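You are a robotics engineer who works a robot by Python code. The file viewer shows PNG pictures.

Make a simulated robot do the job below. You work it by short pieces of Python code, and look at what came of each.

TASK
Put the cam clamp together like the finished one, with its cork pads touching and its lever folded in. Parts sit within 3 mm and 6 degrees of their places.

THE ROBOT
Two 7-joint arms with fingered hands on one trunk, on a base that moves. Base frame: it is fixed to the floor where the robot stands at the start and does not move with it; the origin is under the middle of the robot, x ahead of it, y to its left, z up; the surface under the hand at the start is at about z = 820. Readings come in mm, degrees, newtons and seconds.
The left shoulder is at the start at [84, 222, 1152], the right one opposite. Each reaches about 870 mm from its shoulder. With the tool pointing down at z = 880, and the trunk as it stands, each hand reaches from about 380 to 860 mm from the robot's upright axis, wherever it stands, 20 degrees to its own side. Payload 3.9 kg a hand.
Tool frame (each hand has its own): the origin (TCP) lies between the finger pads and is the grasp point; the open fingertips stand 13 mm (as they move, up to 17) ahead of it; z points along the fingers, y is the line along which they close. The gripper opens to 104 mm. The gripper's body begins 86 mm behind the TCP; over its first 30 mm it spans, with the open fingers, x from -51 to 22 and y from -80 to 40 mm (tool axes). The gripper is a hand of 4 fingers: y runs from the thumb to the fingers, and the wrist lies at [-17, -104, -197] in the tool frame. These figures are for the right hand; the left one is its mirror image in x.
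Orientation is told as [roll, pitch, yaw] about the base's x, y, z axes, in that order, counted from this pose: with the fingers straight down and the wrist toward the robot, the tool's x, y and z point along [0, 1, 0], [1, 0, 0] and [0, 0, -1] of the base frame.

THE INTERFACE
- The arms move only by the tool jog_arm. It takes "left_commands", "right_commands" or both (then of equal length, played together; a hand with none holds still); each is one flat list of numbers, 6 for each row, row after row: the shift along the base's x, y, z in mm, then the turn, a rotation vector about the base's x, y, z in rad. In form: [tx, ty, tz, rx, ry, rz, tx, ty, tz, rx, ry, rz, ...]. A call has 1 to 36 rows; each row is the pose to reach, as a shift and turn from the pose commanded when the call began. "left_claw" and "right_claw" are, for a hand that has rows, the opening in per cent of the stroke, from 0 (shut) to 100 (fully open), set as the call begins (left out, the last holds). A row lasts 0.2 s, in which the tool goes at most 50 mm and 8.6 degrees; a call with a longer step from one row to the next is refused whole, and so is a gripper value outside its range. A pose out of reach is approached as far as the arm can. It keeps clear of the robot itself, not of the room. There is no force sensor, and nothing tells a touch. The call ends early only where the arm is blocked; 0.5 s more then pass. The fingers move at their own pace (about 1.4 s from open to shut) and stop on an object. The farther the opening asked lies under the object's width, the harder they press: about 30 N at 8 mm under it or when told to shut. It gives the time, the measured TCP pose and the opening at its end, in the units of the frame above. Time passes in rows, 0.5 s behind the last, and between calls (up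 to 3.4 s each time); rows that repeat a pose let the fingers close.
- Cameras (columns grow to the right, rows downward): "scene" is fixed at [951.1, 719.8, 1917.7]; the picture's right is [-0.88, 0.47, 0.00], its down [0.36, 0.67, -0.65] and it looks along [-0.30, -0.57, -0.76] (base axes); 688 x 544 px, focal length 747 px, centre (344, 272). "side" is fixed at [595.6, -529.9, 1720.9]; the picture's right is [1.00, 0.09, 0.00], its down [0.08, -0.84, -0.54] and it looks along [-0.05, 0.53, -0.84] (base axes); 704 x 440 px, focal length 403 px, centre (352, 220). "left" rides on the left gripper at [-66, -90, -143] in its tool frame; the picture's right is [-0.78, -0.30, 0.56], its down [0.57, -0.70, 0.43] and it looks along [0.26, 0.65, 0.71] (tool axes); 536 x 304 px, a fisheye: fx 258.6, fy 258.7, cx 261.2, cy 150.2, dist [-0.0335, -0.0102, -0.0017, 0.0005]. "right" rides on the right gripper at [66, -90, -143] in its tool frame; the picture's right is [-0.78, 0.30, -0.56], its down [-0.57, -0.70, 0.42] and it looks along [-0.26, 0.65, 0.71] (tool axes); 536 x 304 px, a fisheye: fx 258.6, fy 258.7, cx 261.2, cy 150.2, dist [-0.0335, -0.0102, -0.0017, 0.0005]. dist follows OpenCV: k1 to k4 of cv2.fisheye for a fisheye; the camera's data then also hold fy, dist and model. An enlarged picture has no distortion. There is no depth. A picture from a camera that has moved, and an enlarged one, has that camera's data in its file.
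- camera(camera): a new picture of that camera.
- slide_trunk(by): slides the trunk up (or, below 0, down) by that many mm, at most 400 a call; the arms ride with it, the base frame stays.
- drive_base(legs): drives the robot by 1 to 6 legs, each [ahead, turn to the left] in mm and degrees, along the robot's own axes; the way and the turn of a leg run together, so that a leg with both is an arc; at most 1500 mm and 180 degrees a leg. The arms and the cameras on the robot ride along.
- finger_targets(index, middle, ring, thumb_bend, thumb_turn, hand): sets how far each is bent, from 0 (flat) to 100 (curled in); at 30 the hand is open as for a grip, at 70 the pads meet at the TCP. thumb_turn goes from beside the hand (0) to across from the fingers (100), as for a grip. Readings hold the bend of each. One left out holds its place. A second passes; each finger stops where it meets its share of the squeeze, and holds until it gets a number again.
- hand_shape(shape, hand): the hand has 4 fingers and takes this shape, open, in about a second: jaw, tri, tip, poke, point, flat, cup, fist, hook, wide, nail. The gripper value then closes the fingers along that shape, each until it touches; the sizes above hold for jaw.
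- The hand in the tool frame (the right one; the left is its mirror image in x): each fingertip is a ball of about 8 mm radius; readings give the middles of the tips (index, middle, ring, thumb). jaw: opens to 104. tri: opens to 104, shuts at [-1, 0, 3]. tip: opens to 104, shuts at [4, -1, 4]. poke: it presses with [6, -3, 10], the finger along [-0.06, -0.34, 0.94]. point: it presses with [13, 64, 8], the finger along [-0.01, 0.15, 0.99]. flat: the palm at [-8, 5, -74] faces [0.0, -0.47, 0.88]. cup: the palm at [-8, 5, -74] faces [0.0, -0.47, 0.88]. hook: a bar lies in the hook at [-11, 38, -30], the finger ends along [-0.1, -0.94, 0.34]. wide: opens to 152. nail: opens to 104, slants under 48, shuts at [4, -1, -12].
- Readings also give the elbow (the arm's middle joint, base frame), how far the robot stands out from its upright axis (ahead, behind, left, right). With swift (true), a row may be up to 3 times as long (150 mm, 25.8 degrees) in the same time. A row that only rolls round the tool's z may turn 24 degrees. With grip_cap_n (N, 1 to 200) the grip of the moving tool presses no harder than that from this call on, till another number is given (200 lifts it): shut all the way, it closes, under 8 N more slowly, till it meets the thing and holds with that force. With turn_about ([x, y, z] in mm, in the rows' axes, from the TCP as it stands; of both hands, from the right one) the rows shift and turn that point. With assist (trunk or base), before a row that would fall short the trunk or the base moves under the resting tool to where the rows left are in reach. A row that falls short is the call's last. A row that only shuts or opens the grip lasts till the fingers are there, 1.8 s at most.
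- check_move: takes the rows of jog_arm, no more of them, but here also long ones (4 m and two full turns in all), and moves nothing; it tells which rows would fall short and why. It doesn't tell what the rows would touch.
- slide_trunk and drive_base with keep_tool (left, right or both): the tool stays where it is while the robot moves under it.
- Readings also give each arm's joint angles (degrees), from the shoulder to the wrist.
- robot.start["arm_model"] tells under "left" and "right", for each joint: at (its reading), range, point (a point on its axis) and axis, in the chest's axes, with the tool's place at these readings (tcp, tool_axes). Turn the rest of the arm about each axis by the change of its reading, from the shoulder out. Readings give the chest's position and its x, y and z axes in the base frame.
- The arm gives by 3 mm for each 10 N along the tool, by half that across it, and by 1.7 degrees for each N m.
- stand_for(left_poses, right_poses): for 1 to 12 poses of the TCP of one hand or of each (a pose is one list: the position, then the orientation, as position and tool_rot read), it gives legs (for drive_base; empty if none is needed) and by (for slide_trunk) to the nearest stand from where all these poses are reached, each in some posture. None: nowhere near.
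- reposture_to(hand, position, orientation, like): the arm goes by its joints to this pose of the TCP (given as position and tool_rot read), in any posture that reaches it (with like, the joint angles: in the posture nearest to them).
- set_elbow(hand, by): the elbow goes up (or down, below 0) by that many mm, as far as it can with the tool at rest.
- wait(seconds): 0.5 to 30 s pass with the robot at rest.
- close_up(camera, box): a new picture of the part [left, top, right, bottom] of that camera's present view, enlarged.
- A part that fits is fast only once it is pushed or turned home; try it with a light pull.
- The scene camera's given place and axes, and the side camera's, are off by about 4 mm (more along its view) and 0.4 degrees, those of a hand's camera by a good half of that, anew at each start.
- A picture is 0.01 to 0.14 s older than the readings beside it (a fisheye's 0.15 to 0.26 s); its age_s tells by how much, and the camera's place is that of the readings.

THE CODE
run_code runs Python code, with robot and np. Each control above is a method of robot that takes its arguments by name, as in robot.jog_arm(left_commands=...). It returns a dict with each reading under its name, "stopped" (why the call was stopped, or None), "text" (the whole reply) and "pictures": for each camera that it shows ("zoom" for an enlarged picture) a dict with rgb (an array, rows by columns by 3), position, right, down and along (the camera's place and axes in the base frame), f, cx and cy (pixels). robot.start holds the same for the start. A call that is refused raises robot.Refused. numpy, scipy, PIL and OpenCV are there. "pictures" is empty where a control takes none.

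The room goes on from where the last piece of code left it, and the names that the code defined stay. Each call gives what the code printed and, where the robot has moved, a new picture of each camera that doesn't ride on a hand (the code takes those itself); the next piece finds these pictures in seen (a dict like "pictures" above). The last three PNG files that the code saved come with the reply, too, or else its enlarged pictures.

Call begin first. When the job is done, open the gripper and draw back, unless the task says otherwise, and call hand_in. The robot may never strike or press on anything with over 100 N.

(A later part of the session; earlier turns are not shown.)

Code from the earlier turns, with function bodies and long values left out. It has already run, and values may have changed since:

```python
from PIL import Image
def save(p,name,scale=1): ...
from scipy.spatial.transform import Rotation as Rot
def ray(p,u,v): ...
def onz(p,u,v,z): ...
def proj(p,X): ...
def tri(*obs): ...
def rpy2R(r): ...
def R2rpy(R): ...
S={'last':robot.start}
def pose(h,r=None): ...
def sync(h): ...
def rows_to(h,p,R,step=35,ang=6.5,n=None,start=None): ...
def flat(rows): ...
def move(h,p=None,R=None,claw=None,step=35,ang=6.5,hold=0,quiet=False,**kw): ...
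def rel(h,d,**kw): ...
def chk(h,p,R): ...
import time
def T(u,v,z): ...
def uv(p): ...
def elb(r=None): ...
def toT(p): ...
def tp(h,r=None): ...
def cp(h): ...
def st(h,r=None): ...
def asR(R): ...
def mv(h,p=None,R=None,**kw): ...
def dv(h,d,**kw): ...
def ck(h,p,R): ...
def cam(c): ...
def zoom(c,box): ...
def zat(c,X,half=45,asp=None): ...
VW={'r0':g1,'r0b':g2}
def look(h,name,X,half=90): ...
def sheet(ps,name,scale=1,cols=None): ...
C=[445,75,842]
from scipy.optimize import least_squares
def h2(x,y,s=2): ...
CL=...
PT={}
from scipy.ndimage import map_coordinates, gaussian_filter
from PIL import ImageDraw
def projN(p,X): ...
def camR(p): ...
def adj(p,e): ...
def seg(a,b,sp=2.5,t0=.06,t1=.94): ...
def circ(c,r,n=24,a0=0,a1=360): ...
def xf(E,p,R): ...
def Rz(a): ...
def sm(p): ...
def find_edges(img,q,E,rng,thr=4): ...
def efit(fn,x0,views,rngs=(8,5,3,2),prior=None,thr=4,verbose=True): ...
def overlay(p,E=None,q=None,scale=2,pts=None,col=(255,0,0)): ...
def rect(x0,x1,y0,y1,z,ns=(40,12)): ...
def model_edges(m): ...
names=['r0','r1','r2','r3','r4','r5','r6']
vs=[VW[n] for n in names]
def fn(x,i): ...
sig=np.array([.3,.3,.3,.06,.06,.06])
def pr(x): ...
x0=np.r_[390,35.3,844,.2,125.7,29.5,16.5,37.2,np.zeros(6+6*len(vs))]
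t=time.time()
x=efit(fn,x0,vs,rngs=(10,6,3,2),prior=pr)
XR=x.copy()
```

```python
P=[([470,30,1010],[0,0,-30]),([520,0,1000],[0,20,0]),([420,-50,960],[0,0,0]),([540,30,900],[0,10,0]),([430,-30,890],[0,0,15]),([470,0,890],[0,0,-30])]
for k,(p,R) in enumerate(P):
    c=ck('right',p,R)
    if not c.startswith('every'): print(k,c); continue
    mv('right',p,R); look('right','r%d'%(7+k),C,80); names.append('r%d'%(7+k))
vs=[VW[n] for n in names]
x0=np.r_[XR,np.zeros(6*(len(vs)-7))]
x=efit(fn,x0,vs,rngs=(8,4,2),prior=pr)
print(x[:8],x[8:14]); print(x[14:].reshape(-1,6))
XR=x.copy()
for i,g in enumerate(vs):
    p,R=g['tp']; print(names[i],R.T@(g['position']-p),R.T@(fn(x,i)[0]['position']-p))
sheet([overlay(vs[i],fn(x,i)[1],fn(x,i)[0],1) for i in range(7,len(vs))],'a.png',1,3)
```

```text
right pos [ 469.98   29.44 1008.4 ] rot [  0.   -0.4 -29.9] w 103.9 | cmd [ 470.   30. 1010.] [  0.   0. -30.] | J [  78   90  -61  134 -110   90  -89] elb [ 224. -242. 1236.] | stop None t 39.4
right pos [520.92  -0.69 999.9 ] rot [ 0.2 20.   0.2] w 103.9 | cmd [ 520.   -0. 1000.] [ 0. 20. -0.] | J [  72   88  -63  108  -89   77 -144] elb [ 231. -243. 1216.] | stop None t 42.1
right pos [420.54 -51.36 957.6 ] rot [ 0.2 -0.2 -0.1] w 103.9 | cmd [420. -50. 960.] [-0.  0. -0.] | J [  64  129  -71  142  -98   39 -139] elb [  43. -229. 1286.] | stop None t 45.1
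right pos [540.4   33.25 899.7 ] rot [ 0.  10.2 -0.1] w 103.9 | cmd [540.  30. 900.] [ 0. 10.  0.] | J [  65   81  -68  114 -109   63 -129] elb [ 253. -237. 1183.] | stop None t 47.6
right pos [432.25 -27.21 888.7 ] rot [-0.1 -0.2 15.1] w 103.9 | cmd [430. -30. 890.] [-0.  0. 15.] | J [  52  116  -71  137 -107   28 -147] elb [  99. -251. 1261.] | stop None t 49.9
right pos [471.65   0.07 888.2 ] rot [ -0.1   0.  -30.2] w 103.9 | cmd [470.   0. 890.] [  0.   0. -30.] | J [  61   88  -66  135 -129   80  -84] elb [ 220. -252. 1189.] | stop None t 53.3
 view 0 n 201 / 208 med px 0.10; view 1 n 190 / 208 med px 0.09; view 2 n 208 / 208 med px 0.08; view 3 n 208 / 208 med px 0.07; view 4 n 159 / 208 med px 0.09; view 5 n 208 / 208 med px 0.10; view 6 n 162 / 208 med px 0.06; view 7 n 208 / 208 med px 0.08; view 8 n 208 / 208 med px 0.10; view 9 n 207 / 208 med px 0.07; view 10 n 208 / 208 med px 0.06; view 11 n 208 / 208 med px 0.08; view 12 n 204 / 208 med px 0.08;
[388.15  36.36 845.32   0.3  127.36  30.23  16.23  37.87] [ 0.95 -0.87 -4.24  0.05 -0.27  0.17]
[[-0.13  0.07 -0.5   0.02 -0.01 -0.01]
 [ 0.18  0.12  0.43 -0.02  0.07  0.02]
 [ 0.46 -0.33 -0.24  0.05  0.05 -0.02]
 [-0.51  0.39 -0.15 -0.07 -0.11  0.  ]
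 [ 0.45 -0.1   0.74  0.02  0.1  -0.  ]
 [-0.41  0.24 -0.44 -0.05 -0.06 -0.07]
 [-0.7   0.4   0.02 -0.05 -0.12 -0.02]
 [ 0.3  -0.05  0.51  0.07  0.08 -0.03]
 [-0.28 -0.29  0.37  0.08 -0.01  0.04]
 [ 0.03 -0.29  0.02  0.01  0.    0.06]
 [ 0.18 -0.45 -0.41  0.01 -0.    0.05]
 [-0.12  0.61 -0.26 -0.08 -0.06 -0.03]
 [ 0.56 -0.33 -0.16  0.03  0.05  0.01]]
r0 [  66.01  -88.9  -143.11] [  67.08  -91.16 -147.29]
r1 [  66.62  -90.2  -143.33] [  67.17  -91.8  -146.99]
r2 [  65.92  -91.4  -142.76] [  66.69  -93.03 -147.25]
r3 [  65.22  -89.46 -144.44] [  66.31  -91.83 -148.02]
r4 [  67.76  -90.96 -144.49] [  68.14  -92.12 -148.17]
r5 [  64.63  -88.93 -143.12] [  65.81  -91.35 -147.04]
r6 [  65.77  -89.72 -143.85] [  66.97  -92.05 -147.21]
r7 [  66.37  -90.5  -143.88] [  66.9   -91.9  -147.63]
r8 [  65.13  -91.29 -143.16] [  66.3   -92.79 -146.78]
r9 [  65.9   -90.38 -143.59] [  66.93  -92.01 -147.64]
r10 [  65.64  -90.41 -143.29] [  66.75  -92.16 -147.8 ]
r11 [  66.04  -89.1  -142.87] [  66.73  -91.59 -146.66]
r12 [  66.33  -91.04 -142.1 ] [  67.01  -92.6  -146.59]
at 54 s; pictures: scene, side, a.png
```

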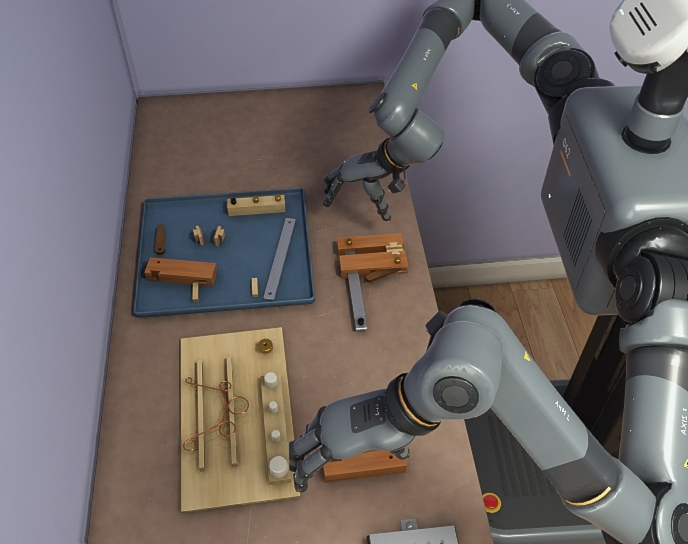

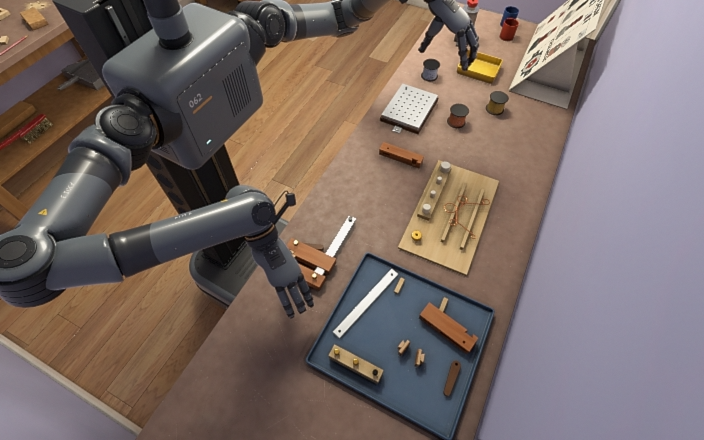

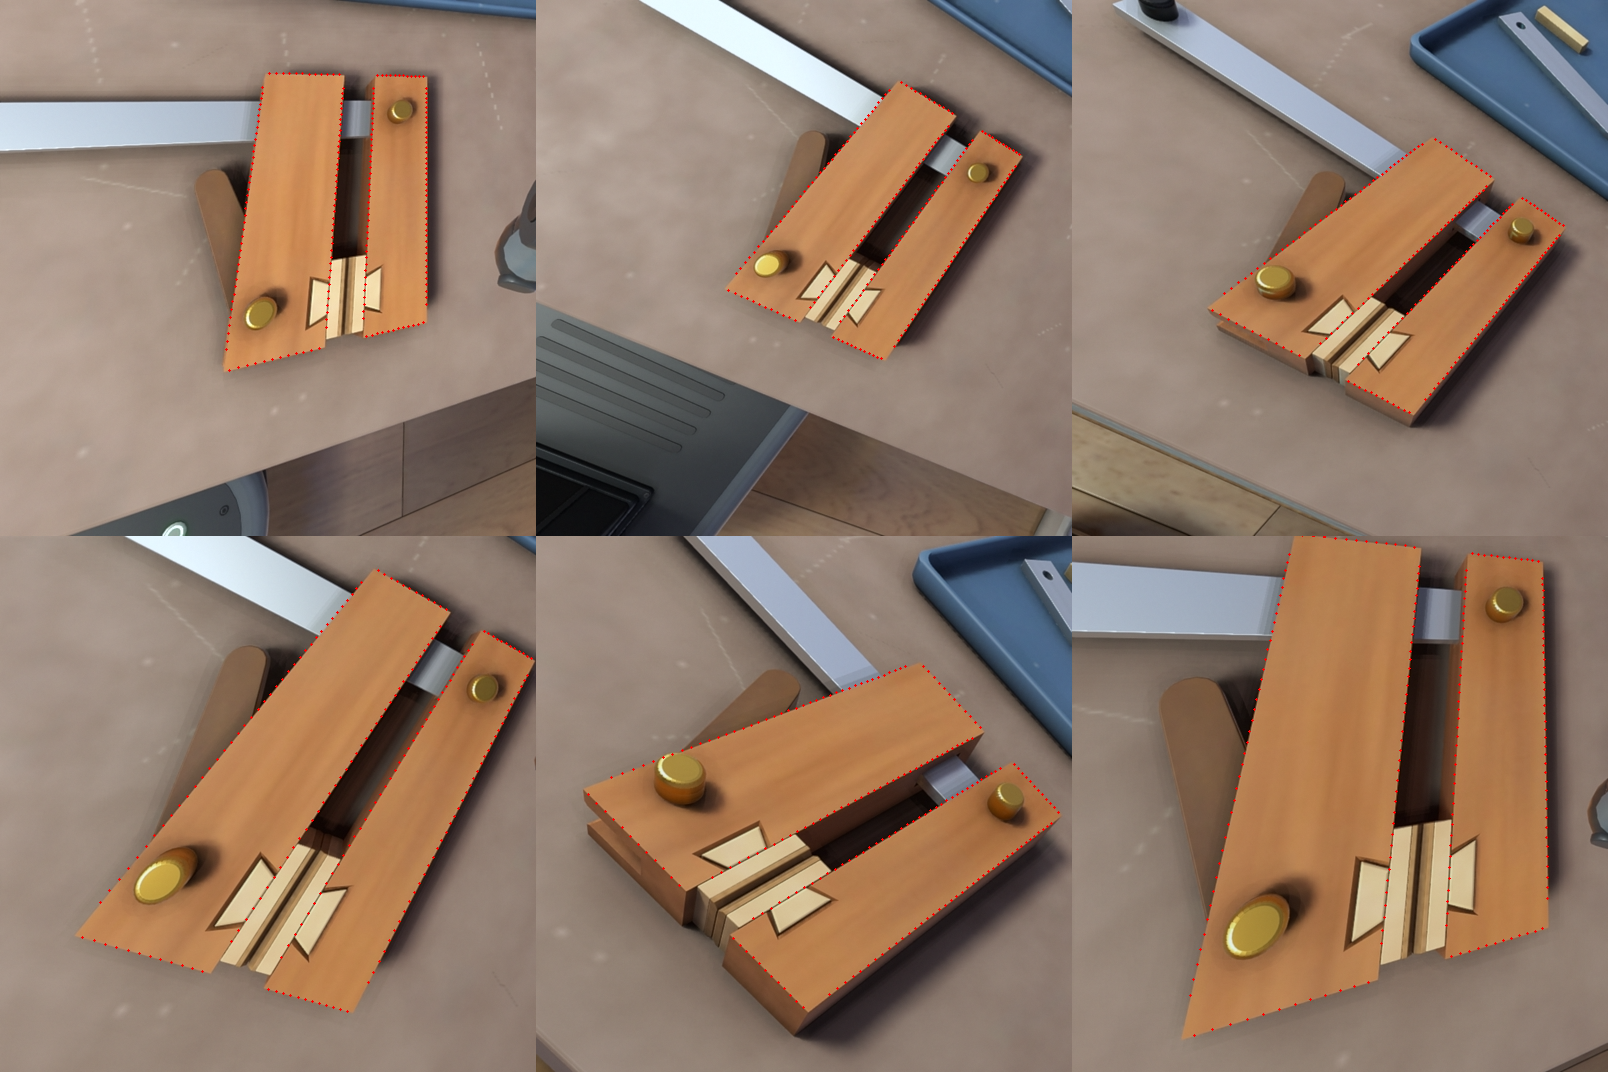

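```python
def meanR(Rs): return Rot.from_matrix(np.array(Rs)).mean().as_matrix()
def mount(vs,cams):
    return np.mean([g['tp'][1].T@(c['position']-g['tp'][0]) for g,c in zip(vs,cams)],0),meanR([g['tp'][1].T@camR(c) for g,c in zip(vs,cams)])
NOM={'right':mount(vs,vs)}; CAL={'right':mount(vs,[fn(XR,i)[0] for i in range(len(vs))])}
print(NOM,CAL)
MODEL=XR[:8].copy()
def cal(p):
    h=p['cam']
    if h not in CAL: return p
    q=dict(p)
    if h in('scene','side'): return adj(p,CAL[h])
    Rt=camR(p)@NOM[h][1].T; pt=p['position']-Rt@NOM[h][0]
    Rt=meanR([Rt,p['tp'][1]]); pt=(pt+p['tp'][0])/2
    q['tool']=(pt,Rt); q['position']=pt+Rt@CAL[h][0]; q['right'],q['down'],q['along']=(Rt@CAL[h][1]).T
    return q
def settle(s=.5):
    S['last']=robot.wait(seconds=s)
def shot(h,X,half=60,name=None,wait=True):
    if wait: settle()
    g=cal(zat(h,X,half))
    if name: VW[name]=g
    return g
mv('right',[560,0,960],[0,0,0])
print(ck('right',[680,-70,925],[0,0,0]))
mv('right',[680,-70,925],[0,0,0])
save(cam('right'),'a.png',2)
save(shot('right',[670,-82,850],70,'t0'),'b.png',2)
save(shot('right',[650,60,830],90,'t1'),'c.png',2)
```

```text
{'right': (array([  65.95,  -90.18, -143.38]), array([[-0.78, -0.57, -0.26],
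       [ 0.3 , -0.7 ,  0.65],
       [-0.56,  0.42,  0.71]]))} {'right': (array([  66.83,  -92.03, -147.31]), array([[-0.78, -0.57, -0.26],
       [ 0.3 , -0.7 ,  0.65],
       [-0.55,  0.43,  0.72]]))}
right pos [560.56   0.44 957.6 ] rot [ 0.2 -0.2 -0.2] w 103.9 | cmd [560.   0. 960.] [ 0.  0. -0.] | J [  65   91  -62  118 -109   57 -131] elb [ 210. -250. 1210.] | stop None t 56.6
every row is in reach
right fingertips at the last pose, as now bent (base frame): [[662.0, -335.0, 921.0], [654.0, -357.0, 920.0], [645.0, -379.0, 924.0], [548.0, -301.0, 923.0]]
right pos [680.85 -70.96 922.7 ] rot [ 0.2  0.  -0.1] w 103.9 | cmd [680. -70. 925.] [0. 0. 0.] | J [  64   77  -66   85 -102   49 -154] elb [ 272. -230. 1172.] | stop None t 58.7
at 60 s; pictures: scene, side, a.png, b.png, c.png
```

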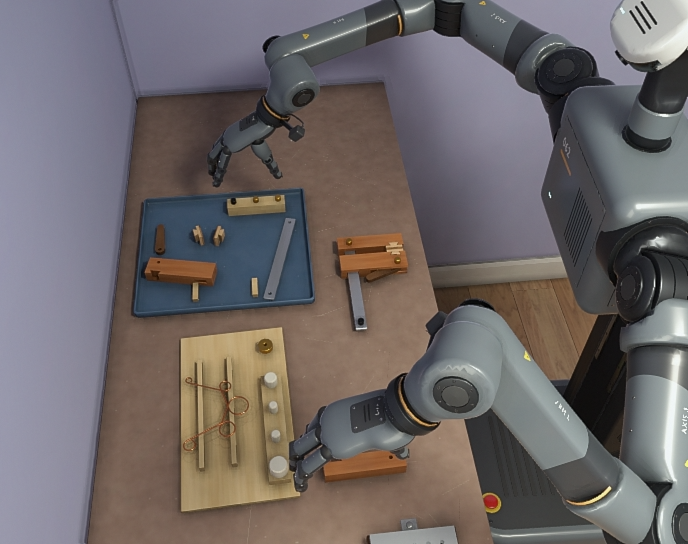

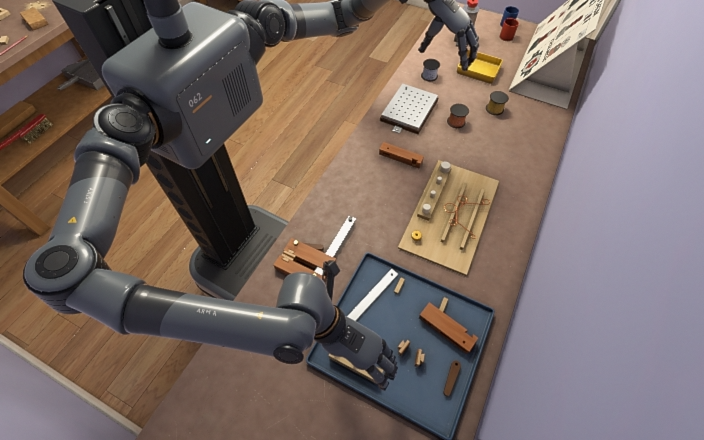

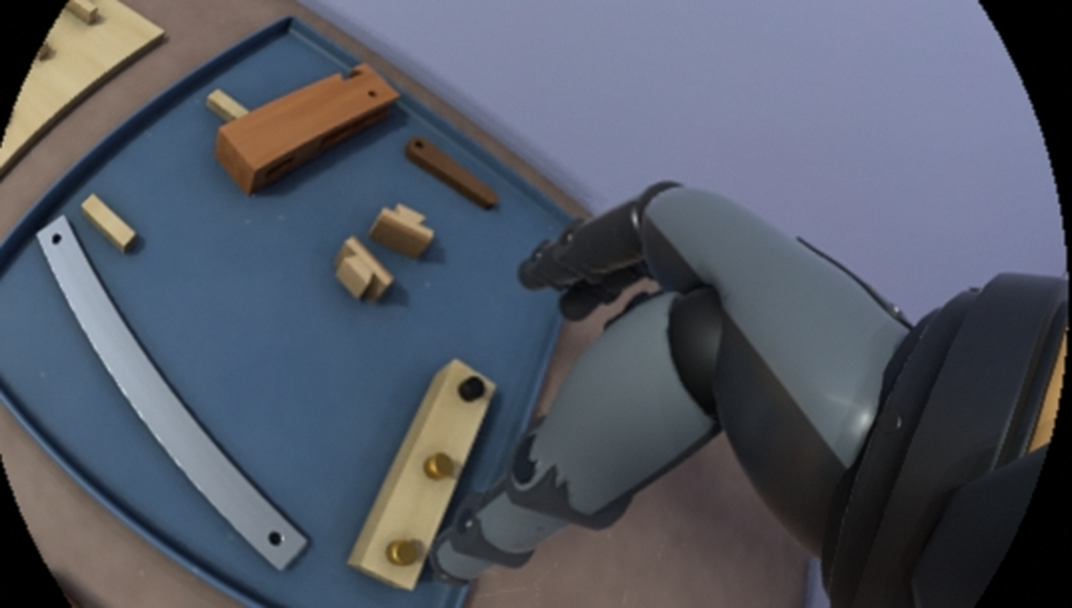

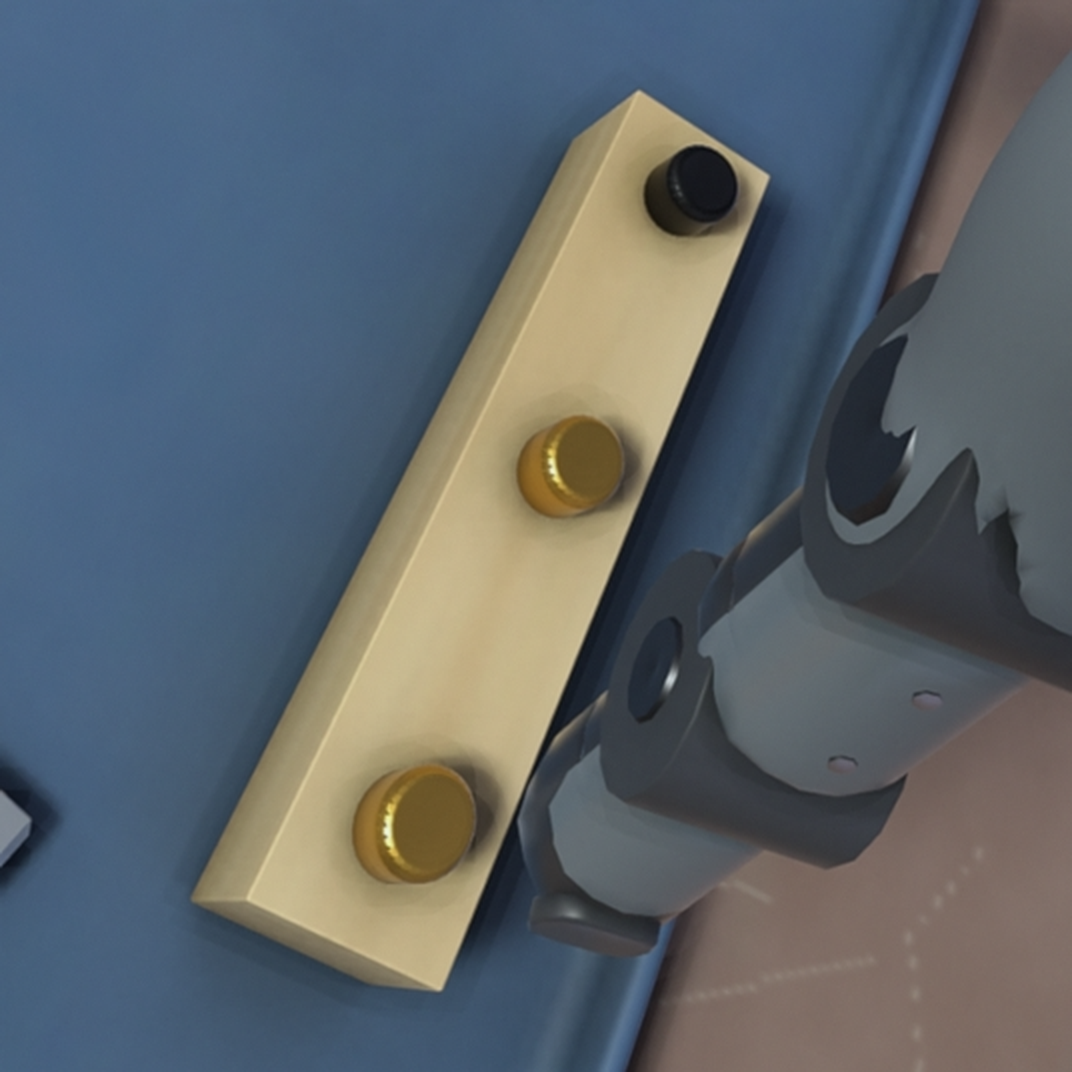

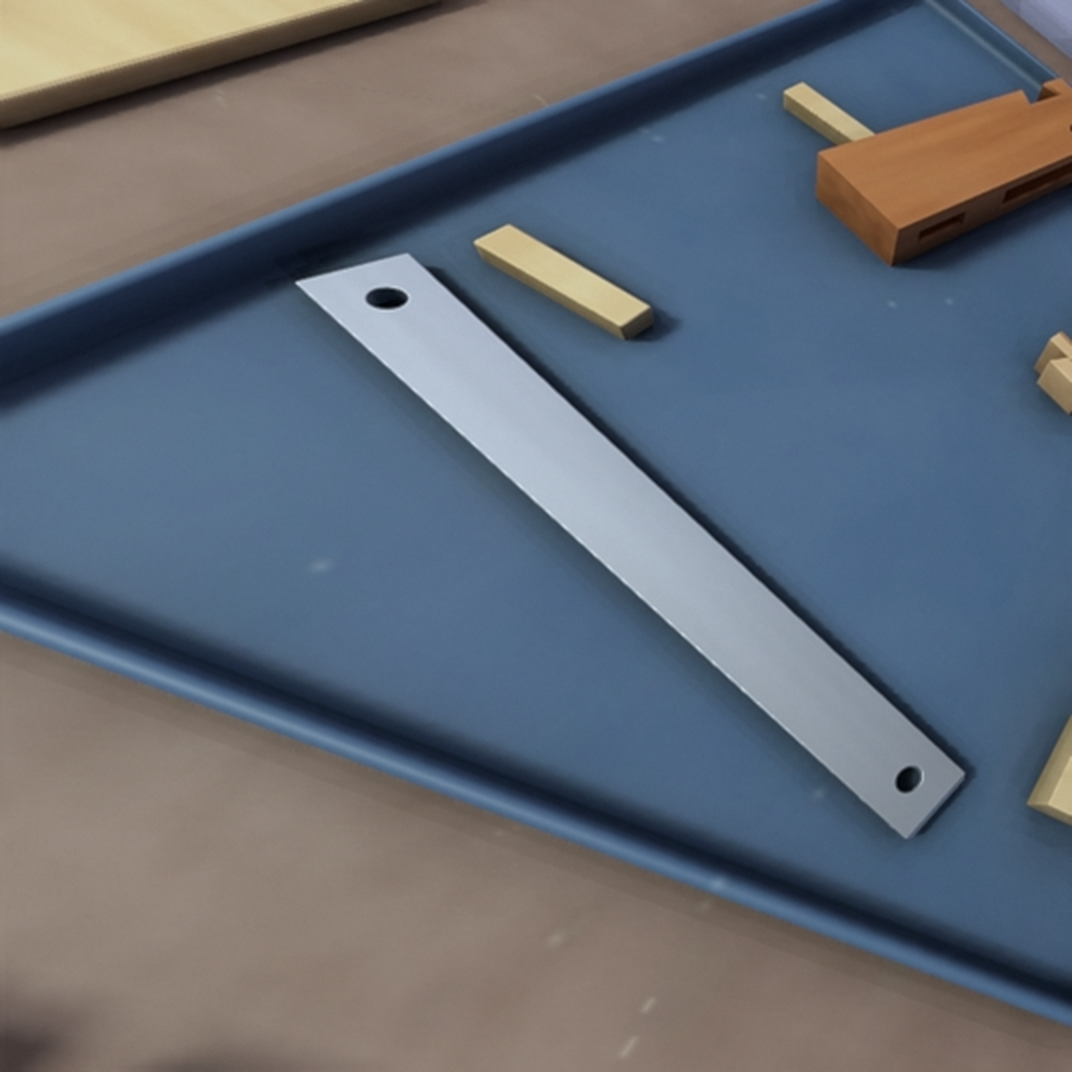

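```python
save(shot('right',[815,50,835],55,'t2',wait=False),'a.png',2)
print(ck('right',[780,20,905],[0,0,0]))
mv('right',[780,20,905],[0,0,0])
save(shot('right',[820,40,835],75,'t3'),'b.png',2)
save(shot('right',[775,-5,835],35,'t4',wait=False),'c.png',2)
```

```text
every row is in reach
right fingertips at the last pose, as now bent (base frame): [[789.0, -290.0, 901.0], [781.0, -311.0, 900.0], [772.0, -333.0, 904.0], [674.0, -255.0, 903.0]]
right pos [782.02  18.1  901.2 ] rot [ 0.2 -0.1 -0.1] w 104.0 | cmd [780.  20. 905.] [0. 0. 0.] | J [  72   50  -68   57 -107   51 -156] elb [ 363. -137. 1140.] | stop None t 61.5
at 62 s; pictures: scene, side, a.png, b.png, c.png
```

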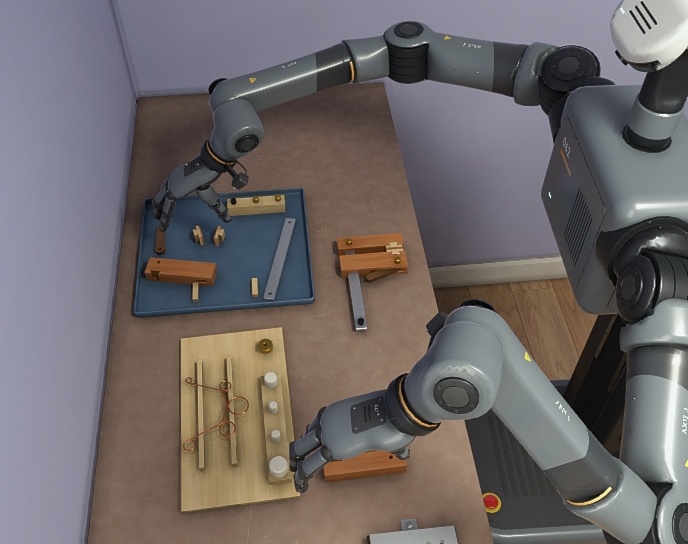

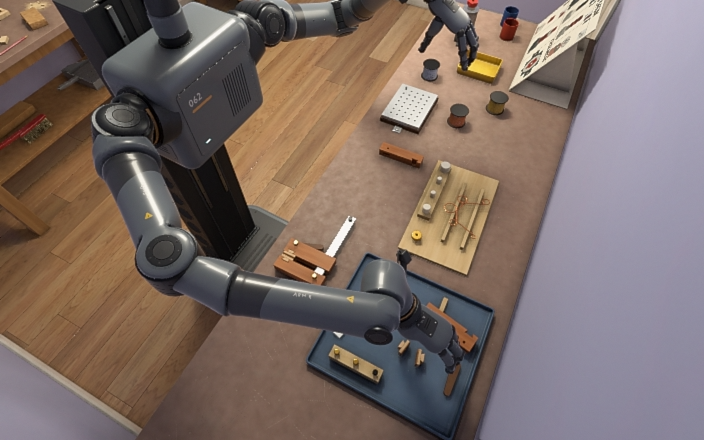

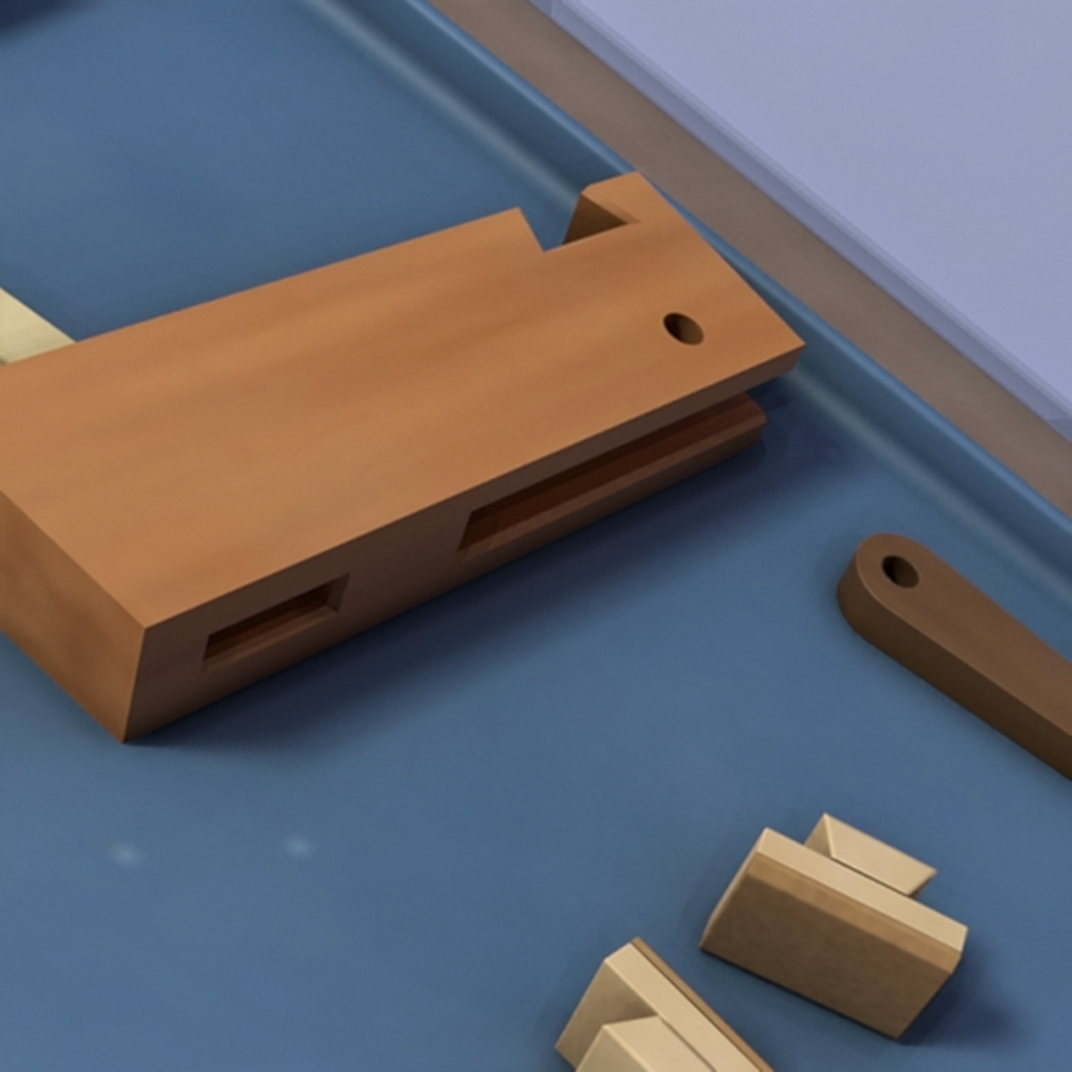

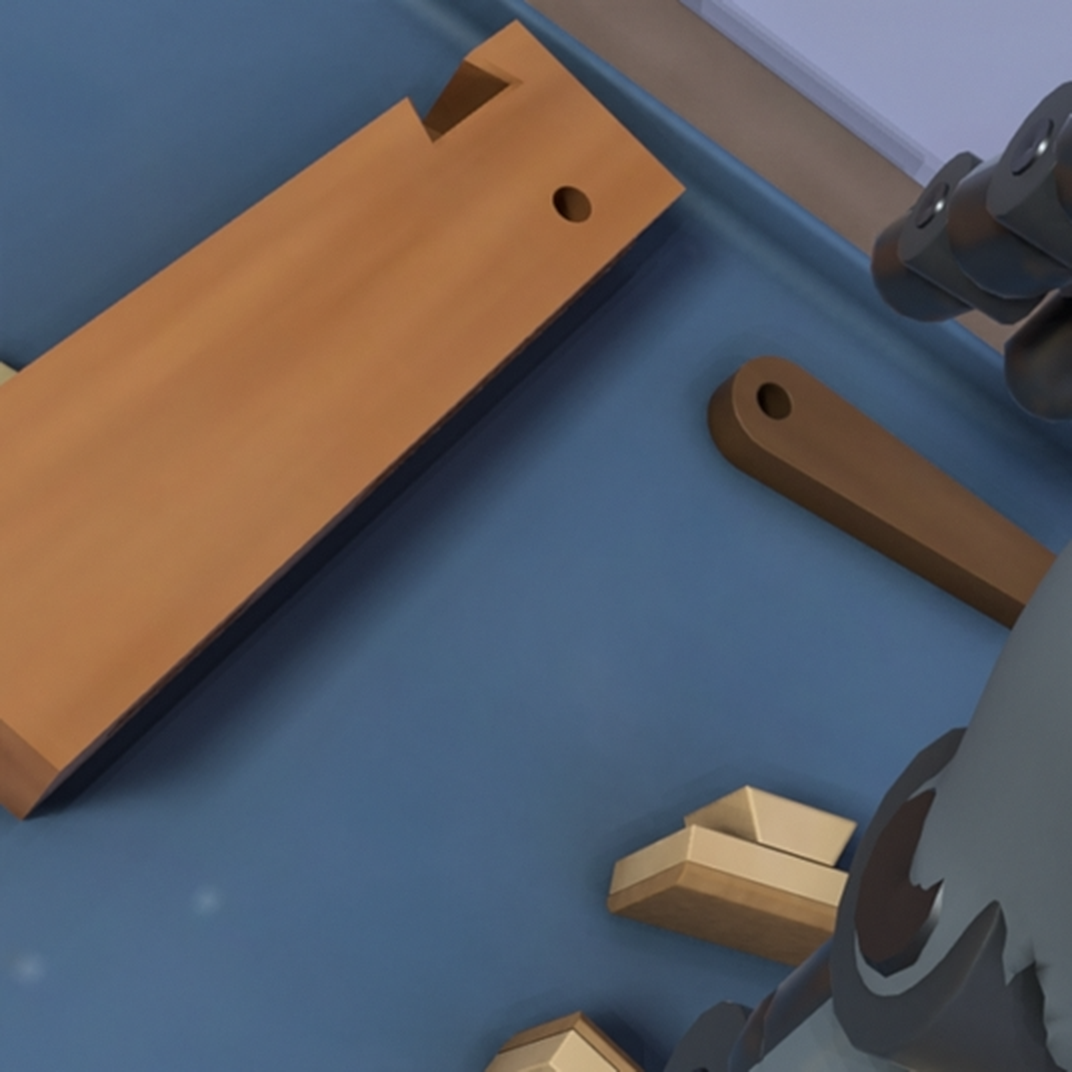

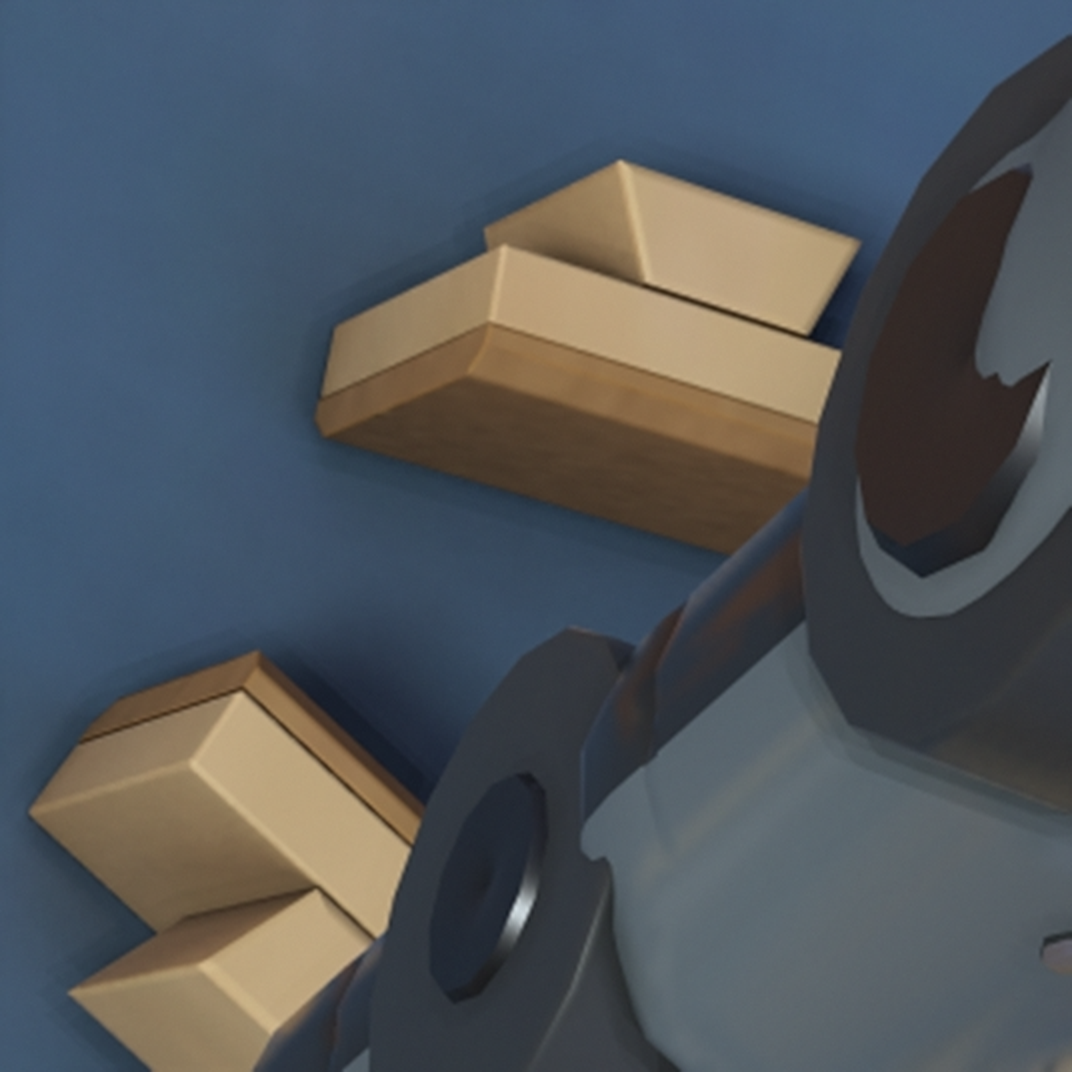

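```python
mv('right',[790,-45,915],[0,0,0]); save(shot('right',[800,10,835],85,'t5'),'a.png',2)
print(ck('right',[770,-30,915],[0,0,-45]))
mv('right',[770,-30,915],[0,0,-45]); save(shot('right',[800,20,835],95,'t6'),'b.png',2)
mv('right',[720,30,915],[0,0,-45]); save(shot('right',[750,95,835],95,'t7'),'c.png',2)
```

```text
right pos [790.56 -45.95 916.  ] rot [ 0.2 -0.1 -0.1] w 104.0 | cmd [790. -45. 915.] [0. 0. 0.] | J [  71   53  -65   51 -101   50 -168] elb [ 357. -150. 1140.] | stop None t 63.4
every row is in reach
right fingertips at the last pose, as now bent (base frame): [[735.0, -370.0, 911.0], [714.0, -380.0, 910.0], [692.0, -389.0, 914.0], [679.0, -265.0, 913.0]]
right pos [770.99 -28.8  914.3 ] rot [  0.3   0.  -45.3] w 104.0 | cmd [770. -30. 915.] [  0.   0. -45.] | J [  80   48  -75   56 -123   73 -106] elb [ 379. -115. 1165.] | stop None t 65.8
right pos [721.82  29.94 915.2 ] rot [  0.3  -0.1 -45. ] w 104.0 | cmd [720.  30. 915.] [  0.   0. -45.] | J [  81   50  -76   72 -124   81  -94] elb [ 373. -123. 1176.] | stop None t 68.1
at 69 s; pictures: scene, side, a.png, b.png, c.png
```

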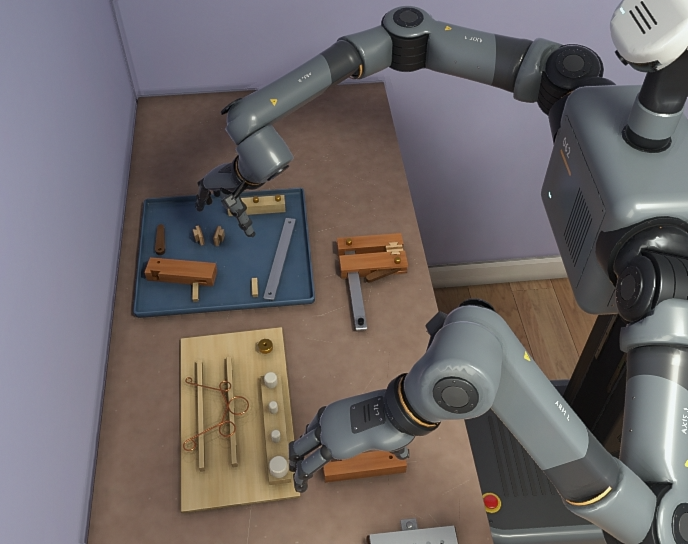

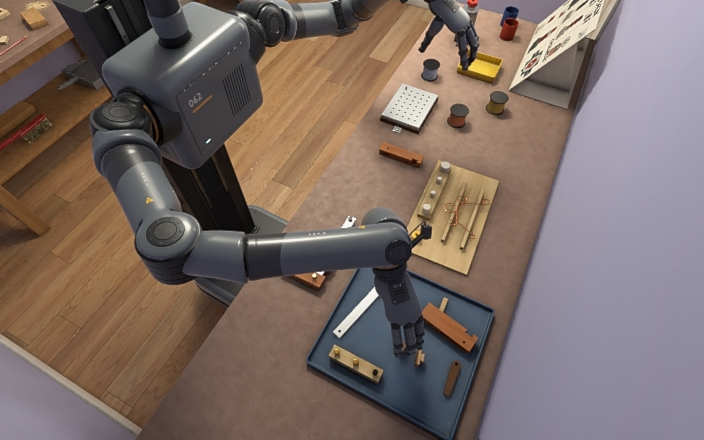

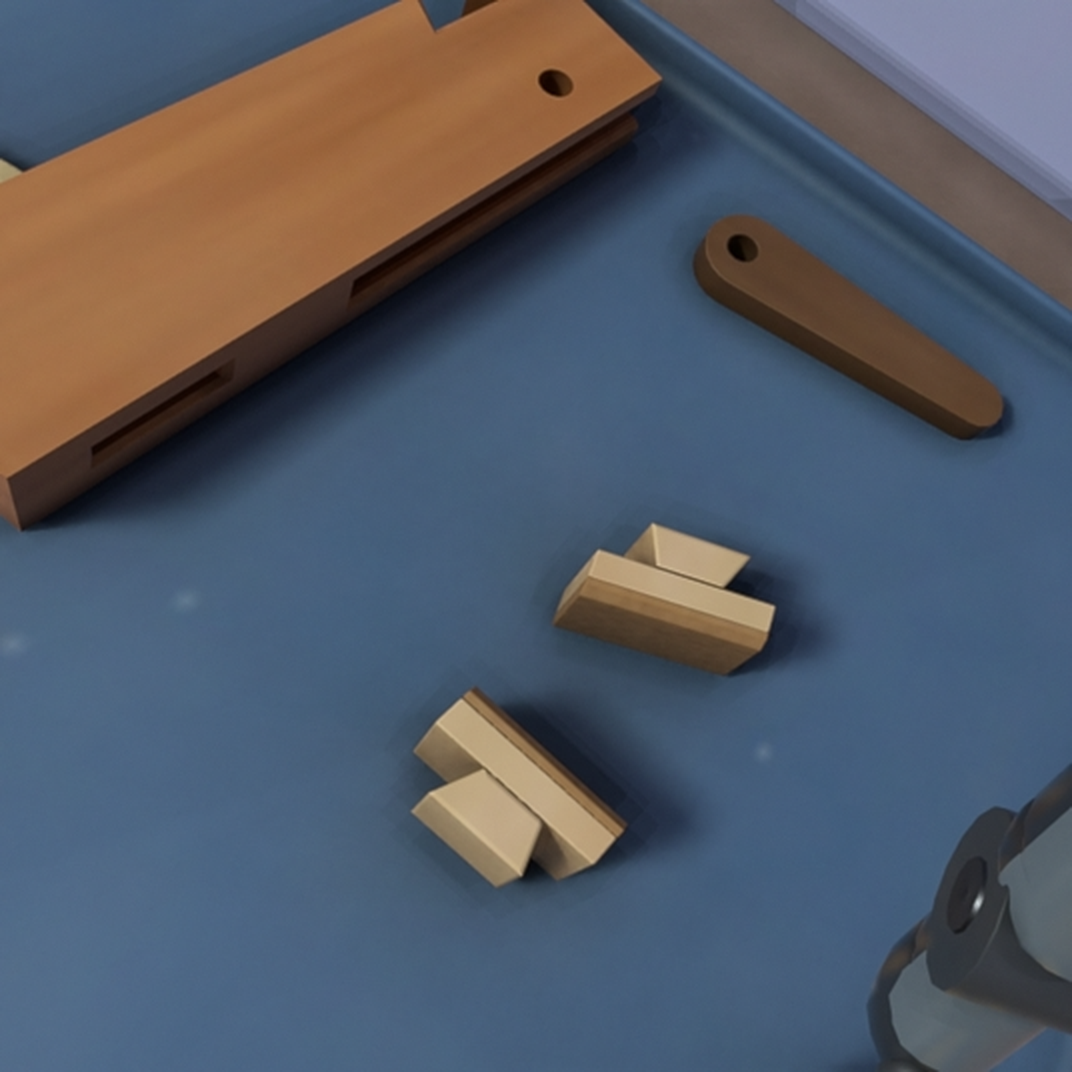

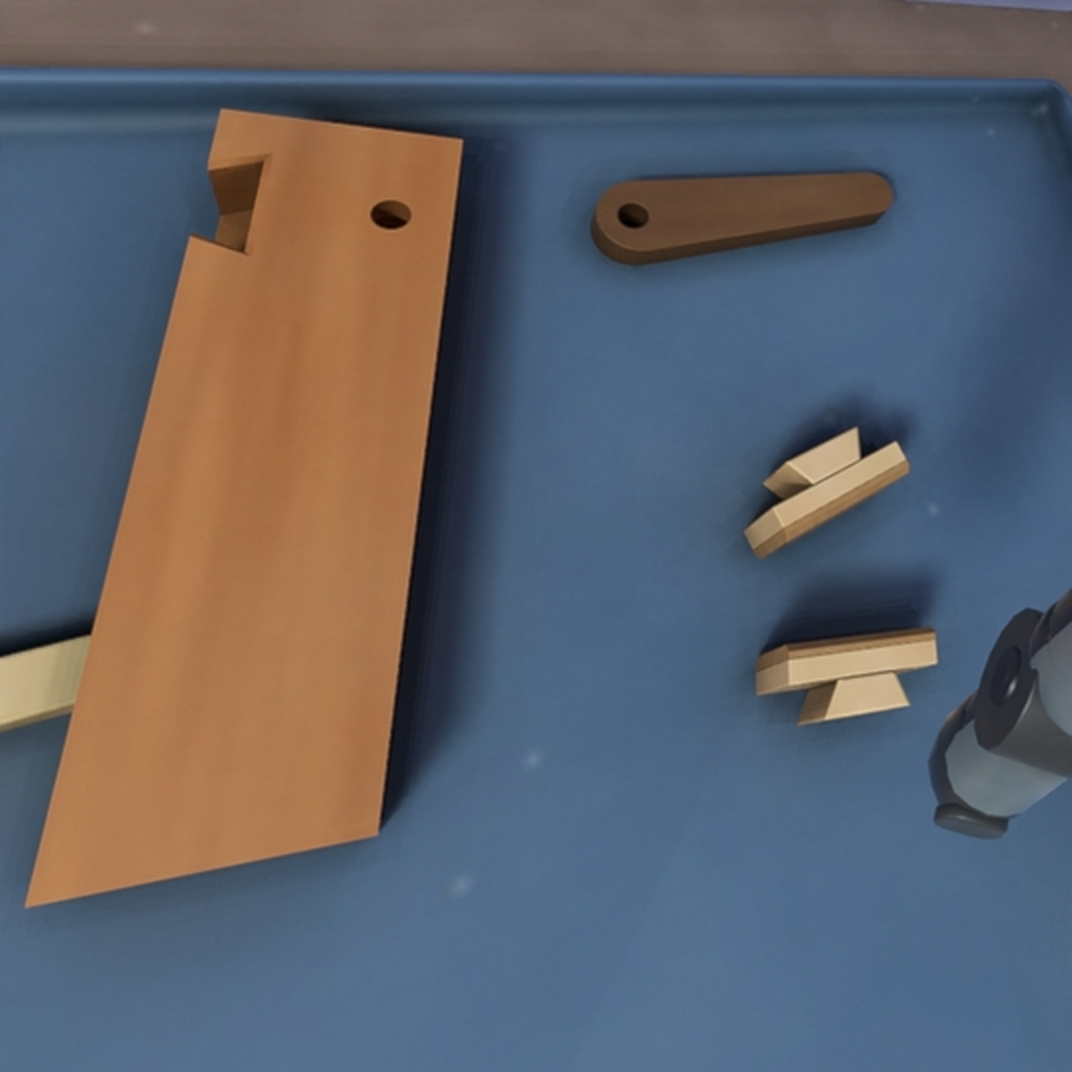

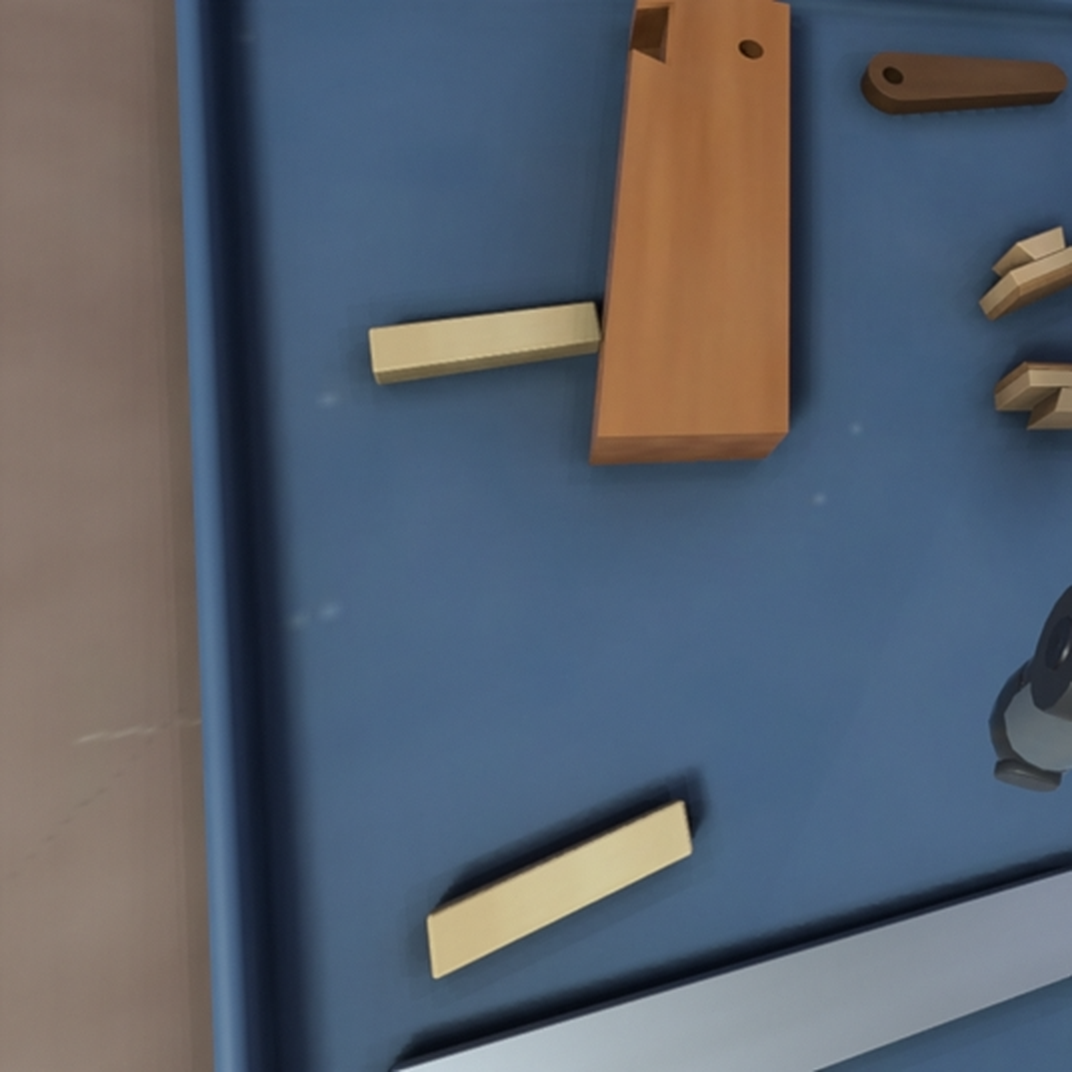

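```python
np.set_printoptions(precision=1,suppress=True)
def tr(label,**kw):
    X,e=tri(*[(VW[n],*h2(*c)) for n,c in kw.items()]); print(label,X,np.round(e,1)); return X
def oz(n,x,y,z): return onz(VW[n] if isinstance(n,str) else n,*h2(x,y),z)
a=tr('SJ hole',t2=(684,329),t3=(572,204),t5=(556,83),t6=(391,215),t7=(751,49))
a=tr('SJ pad end,back',t2=(805,345),t3=(686,189),t5=(662,80),t6=(463,140))
a=tr('SJ pad end,front',t2=(637,172),t3=(517,20),t6=(221,109))
a=tr('SJ bar end,back',t2=(145,628),t3=(62,771),t5=(8,476),t6=(378,835),t7=(788,432))
a=tr('SJ bar end,back,bottom',t2=(124,743),t3=(23,821),t5=(22,530),t7=(765,459))
a=tr('SJ bar end,front',t6=(26,907),t7=(596,436),t1=(819,151))
tr('lever hole',t2=(900,572),t3=(774,401),t5=(742,248),t6=(633,216),t7=(892,76))
tr('lever tip',t5=(1000,412),t6=(892,192))
tr('padF tail a',t2=(826,814),t3=(747,786),t4=(621,160),t5=(654,523),t6=(788,462))
tr('padF tail b',t2=(937,873),t3=(856,823),t4=(861,242),t5=(750,557),t6=(857,427))
tr('padF plate a',t2=(766,828),t3=(693,825),t4=(503,245),t5=(598,550),t6=(772,509))
tr('padF plate b',t2=(967,928),t5=(775,606),t6=(897,442))
tr('padF plate a bottom',t3=(616,864),t4=(334,326),t6=(744,532))
tr('padN plate a',t4=(192,762),t5=(441,718),t6=(789,685))
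tr('padN plate b',t5=(593,866),t6=(937,664))
tr('padN tail a',t4=(203,963),t5=(430,794),t6=(826,720))
tr('padN tail b',t5=(522,877),t6=(909,706))
tr('stick1',t1=(802,83),t7=(369,329)); tr('stick2',t1=(510,225),t7=(427,917)); tr('stick2b',t1=(650,308),t7=(684,800))
for q in [(594,302),(599,341),(373,373)]: print(oz('t7',*q,833))
for q in [(386,298),(908,779),(296,282),(409,254),(964,772),(906,838)]: print('bar',oz('t1',*q,830))
for q in [(704,183),(590,461),(433,820)]: print('pins',oz('t0',*q,858))
```

```text
SJ hole [856.   69.4 850.4] [0.7 0.6 0.4 0.1 0.6]
SJ pad end,back [871.7  55.4 851.1] [0.4 0.3 0.6 0.4]
SJ pad end,front [880.1  91.9 850.9] [0.2 0.4 0.5]
SJ bar end,back [748.7  82.5 850.5] [0.5 0.7 0.2 0.1 0.8]
SJ bar end,back,bottom [748.7  82.5 826.9] [0.7 0.7 0.2 1. ]
SJ bar end,front [756.9 119.3 850.9] [0.3 0.7 0.7]
lever hole [858.8  22.9 835.5] [0.7 0.6 0.5 0.1 0.8]
lever tip [858.7 -43.4 838.8] [0.1 0.1]
padF tail a [789.5   7.3 851.2] [0.4 0.2 0.2 0.3 0.2]
padF tail b [793.5 -10.1 850.8] [0.4 0.1 0.3 0.5 0.3]
padF plate a [780.6  12.5 851.1] [0.4 0.2 0.3 0.3 0.6]
padF plate b [787.9 -18.2 851. ] [0.3 0.3 0. ]
padF plate a bottom [780.8  12.2 826.9] [0.3 0.1 0.4]
padN plate a [746.6  17.7 851.3] [0.5 0.4 0.4]
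padN plate b [739.  -13.1 850. ] [0. 0.]
padN tail a [737.6  12.7 851.6] [0.3 0.2 0.2]
padN tail b [733.5  -4.8 849.7] [0.1 0.1]
stick1 [792.9 153.5 834.6] [0.4 0.4]
stick2 [683.2 153.4 834.7] [0.5 0.5]
stick2b [683.1 113.7 834.8] [0.3 0.3]
[793.3 114.1 833. ]
[783.4 114.4 833. ]
[783.4 153.9 833. ]
bar [651.8 153.2 830. ]
bar [604.6 -28.1 830. ]
bar [645.2 166.1 830. ]
bar [664.4 160.7 830. ]
bar [611.7 -41.1 830. ]
bar [592.3 -36.3 830. ]
pins [714.6 -76.9 858. ]
pins [669.9 -77.8 858. ]
pins [624.8 -77.5 858. ]
at 69 s; pictures: none, as the robot has not moved
```

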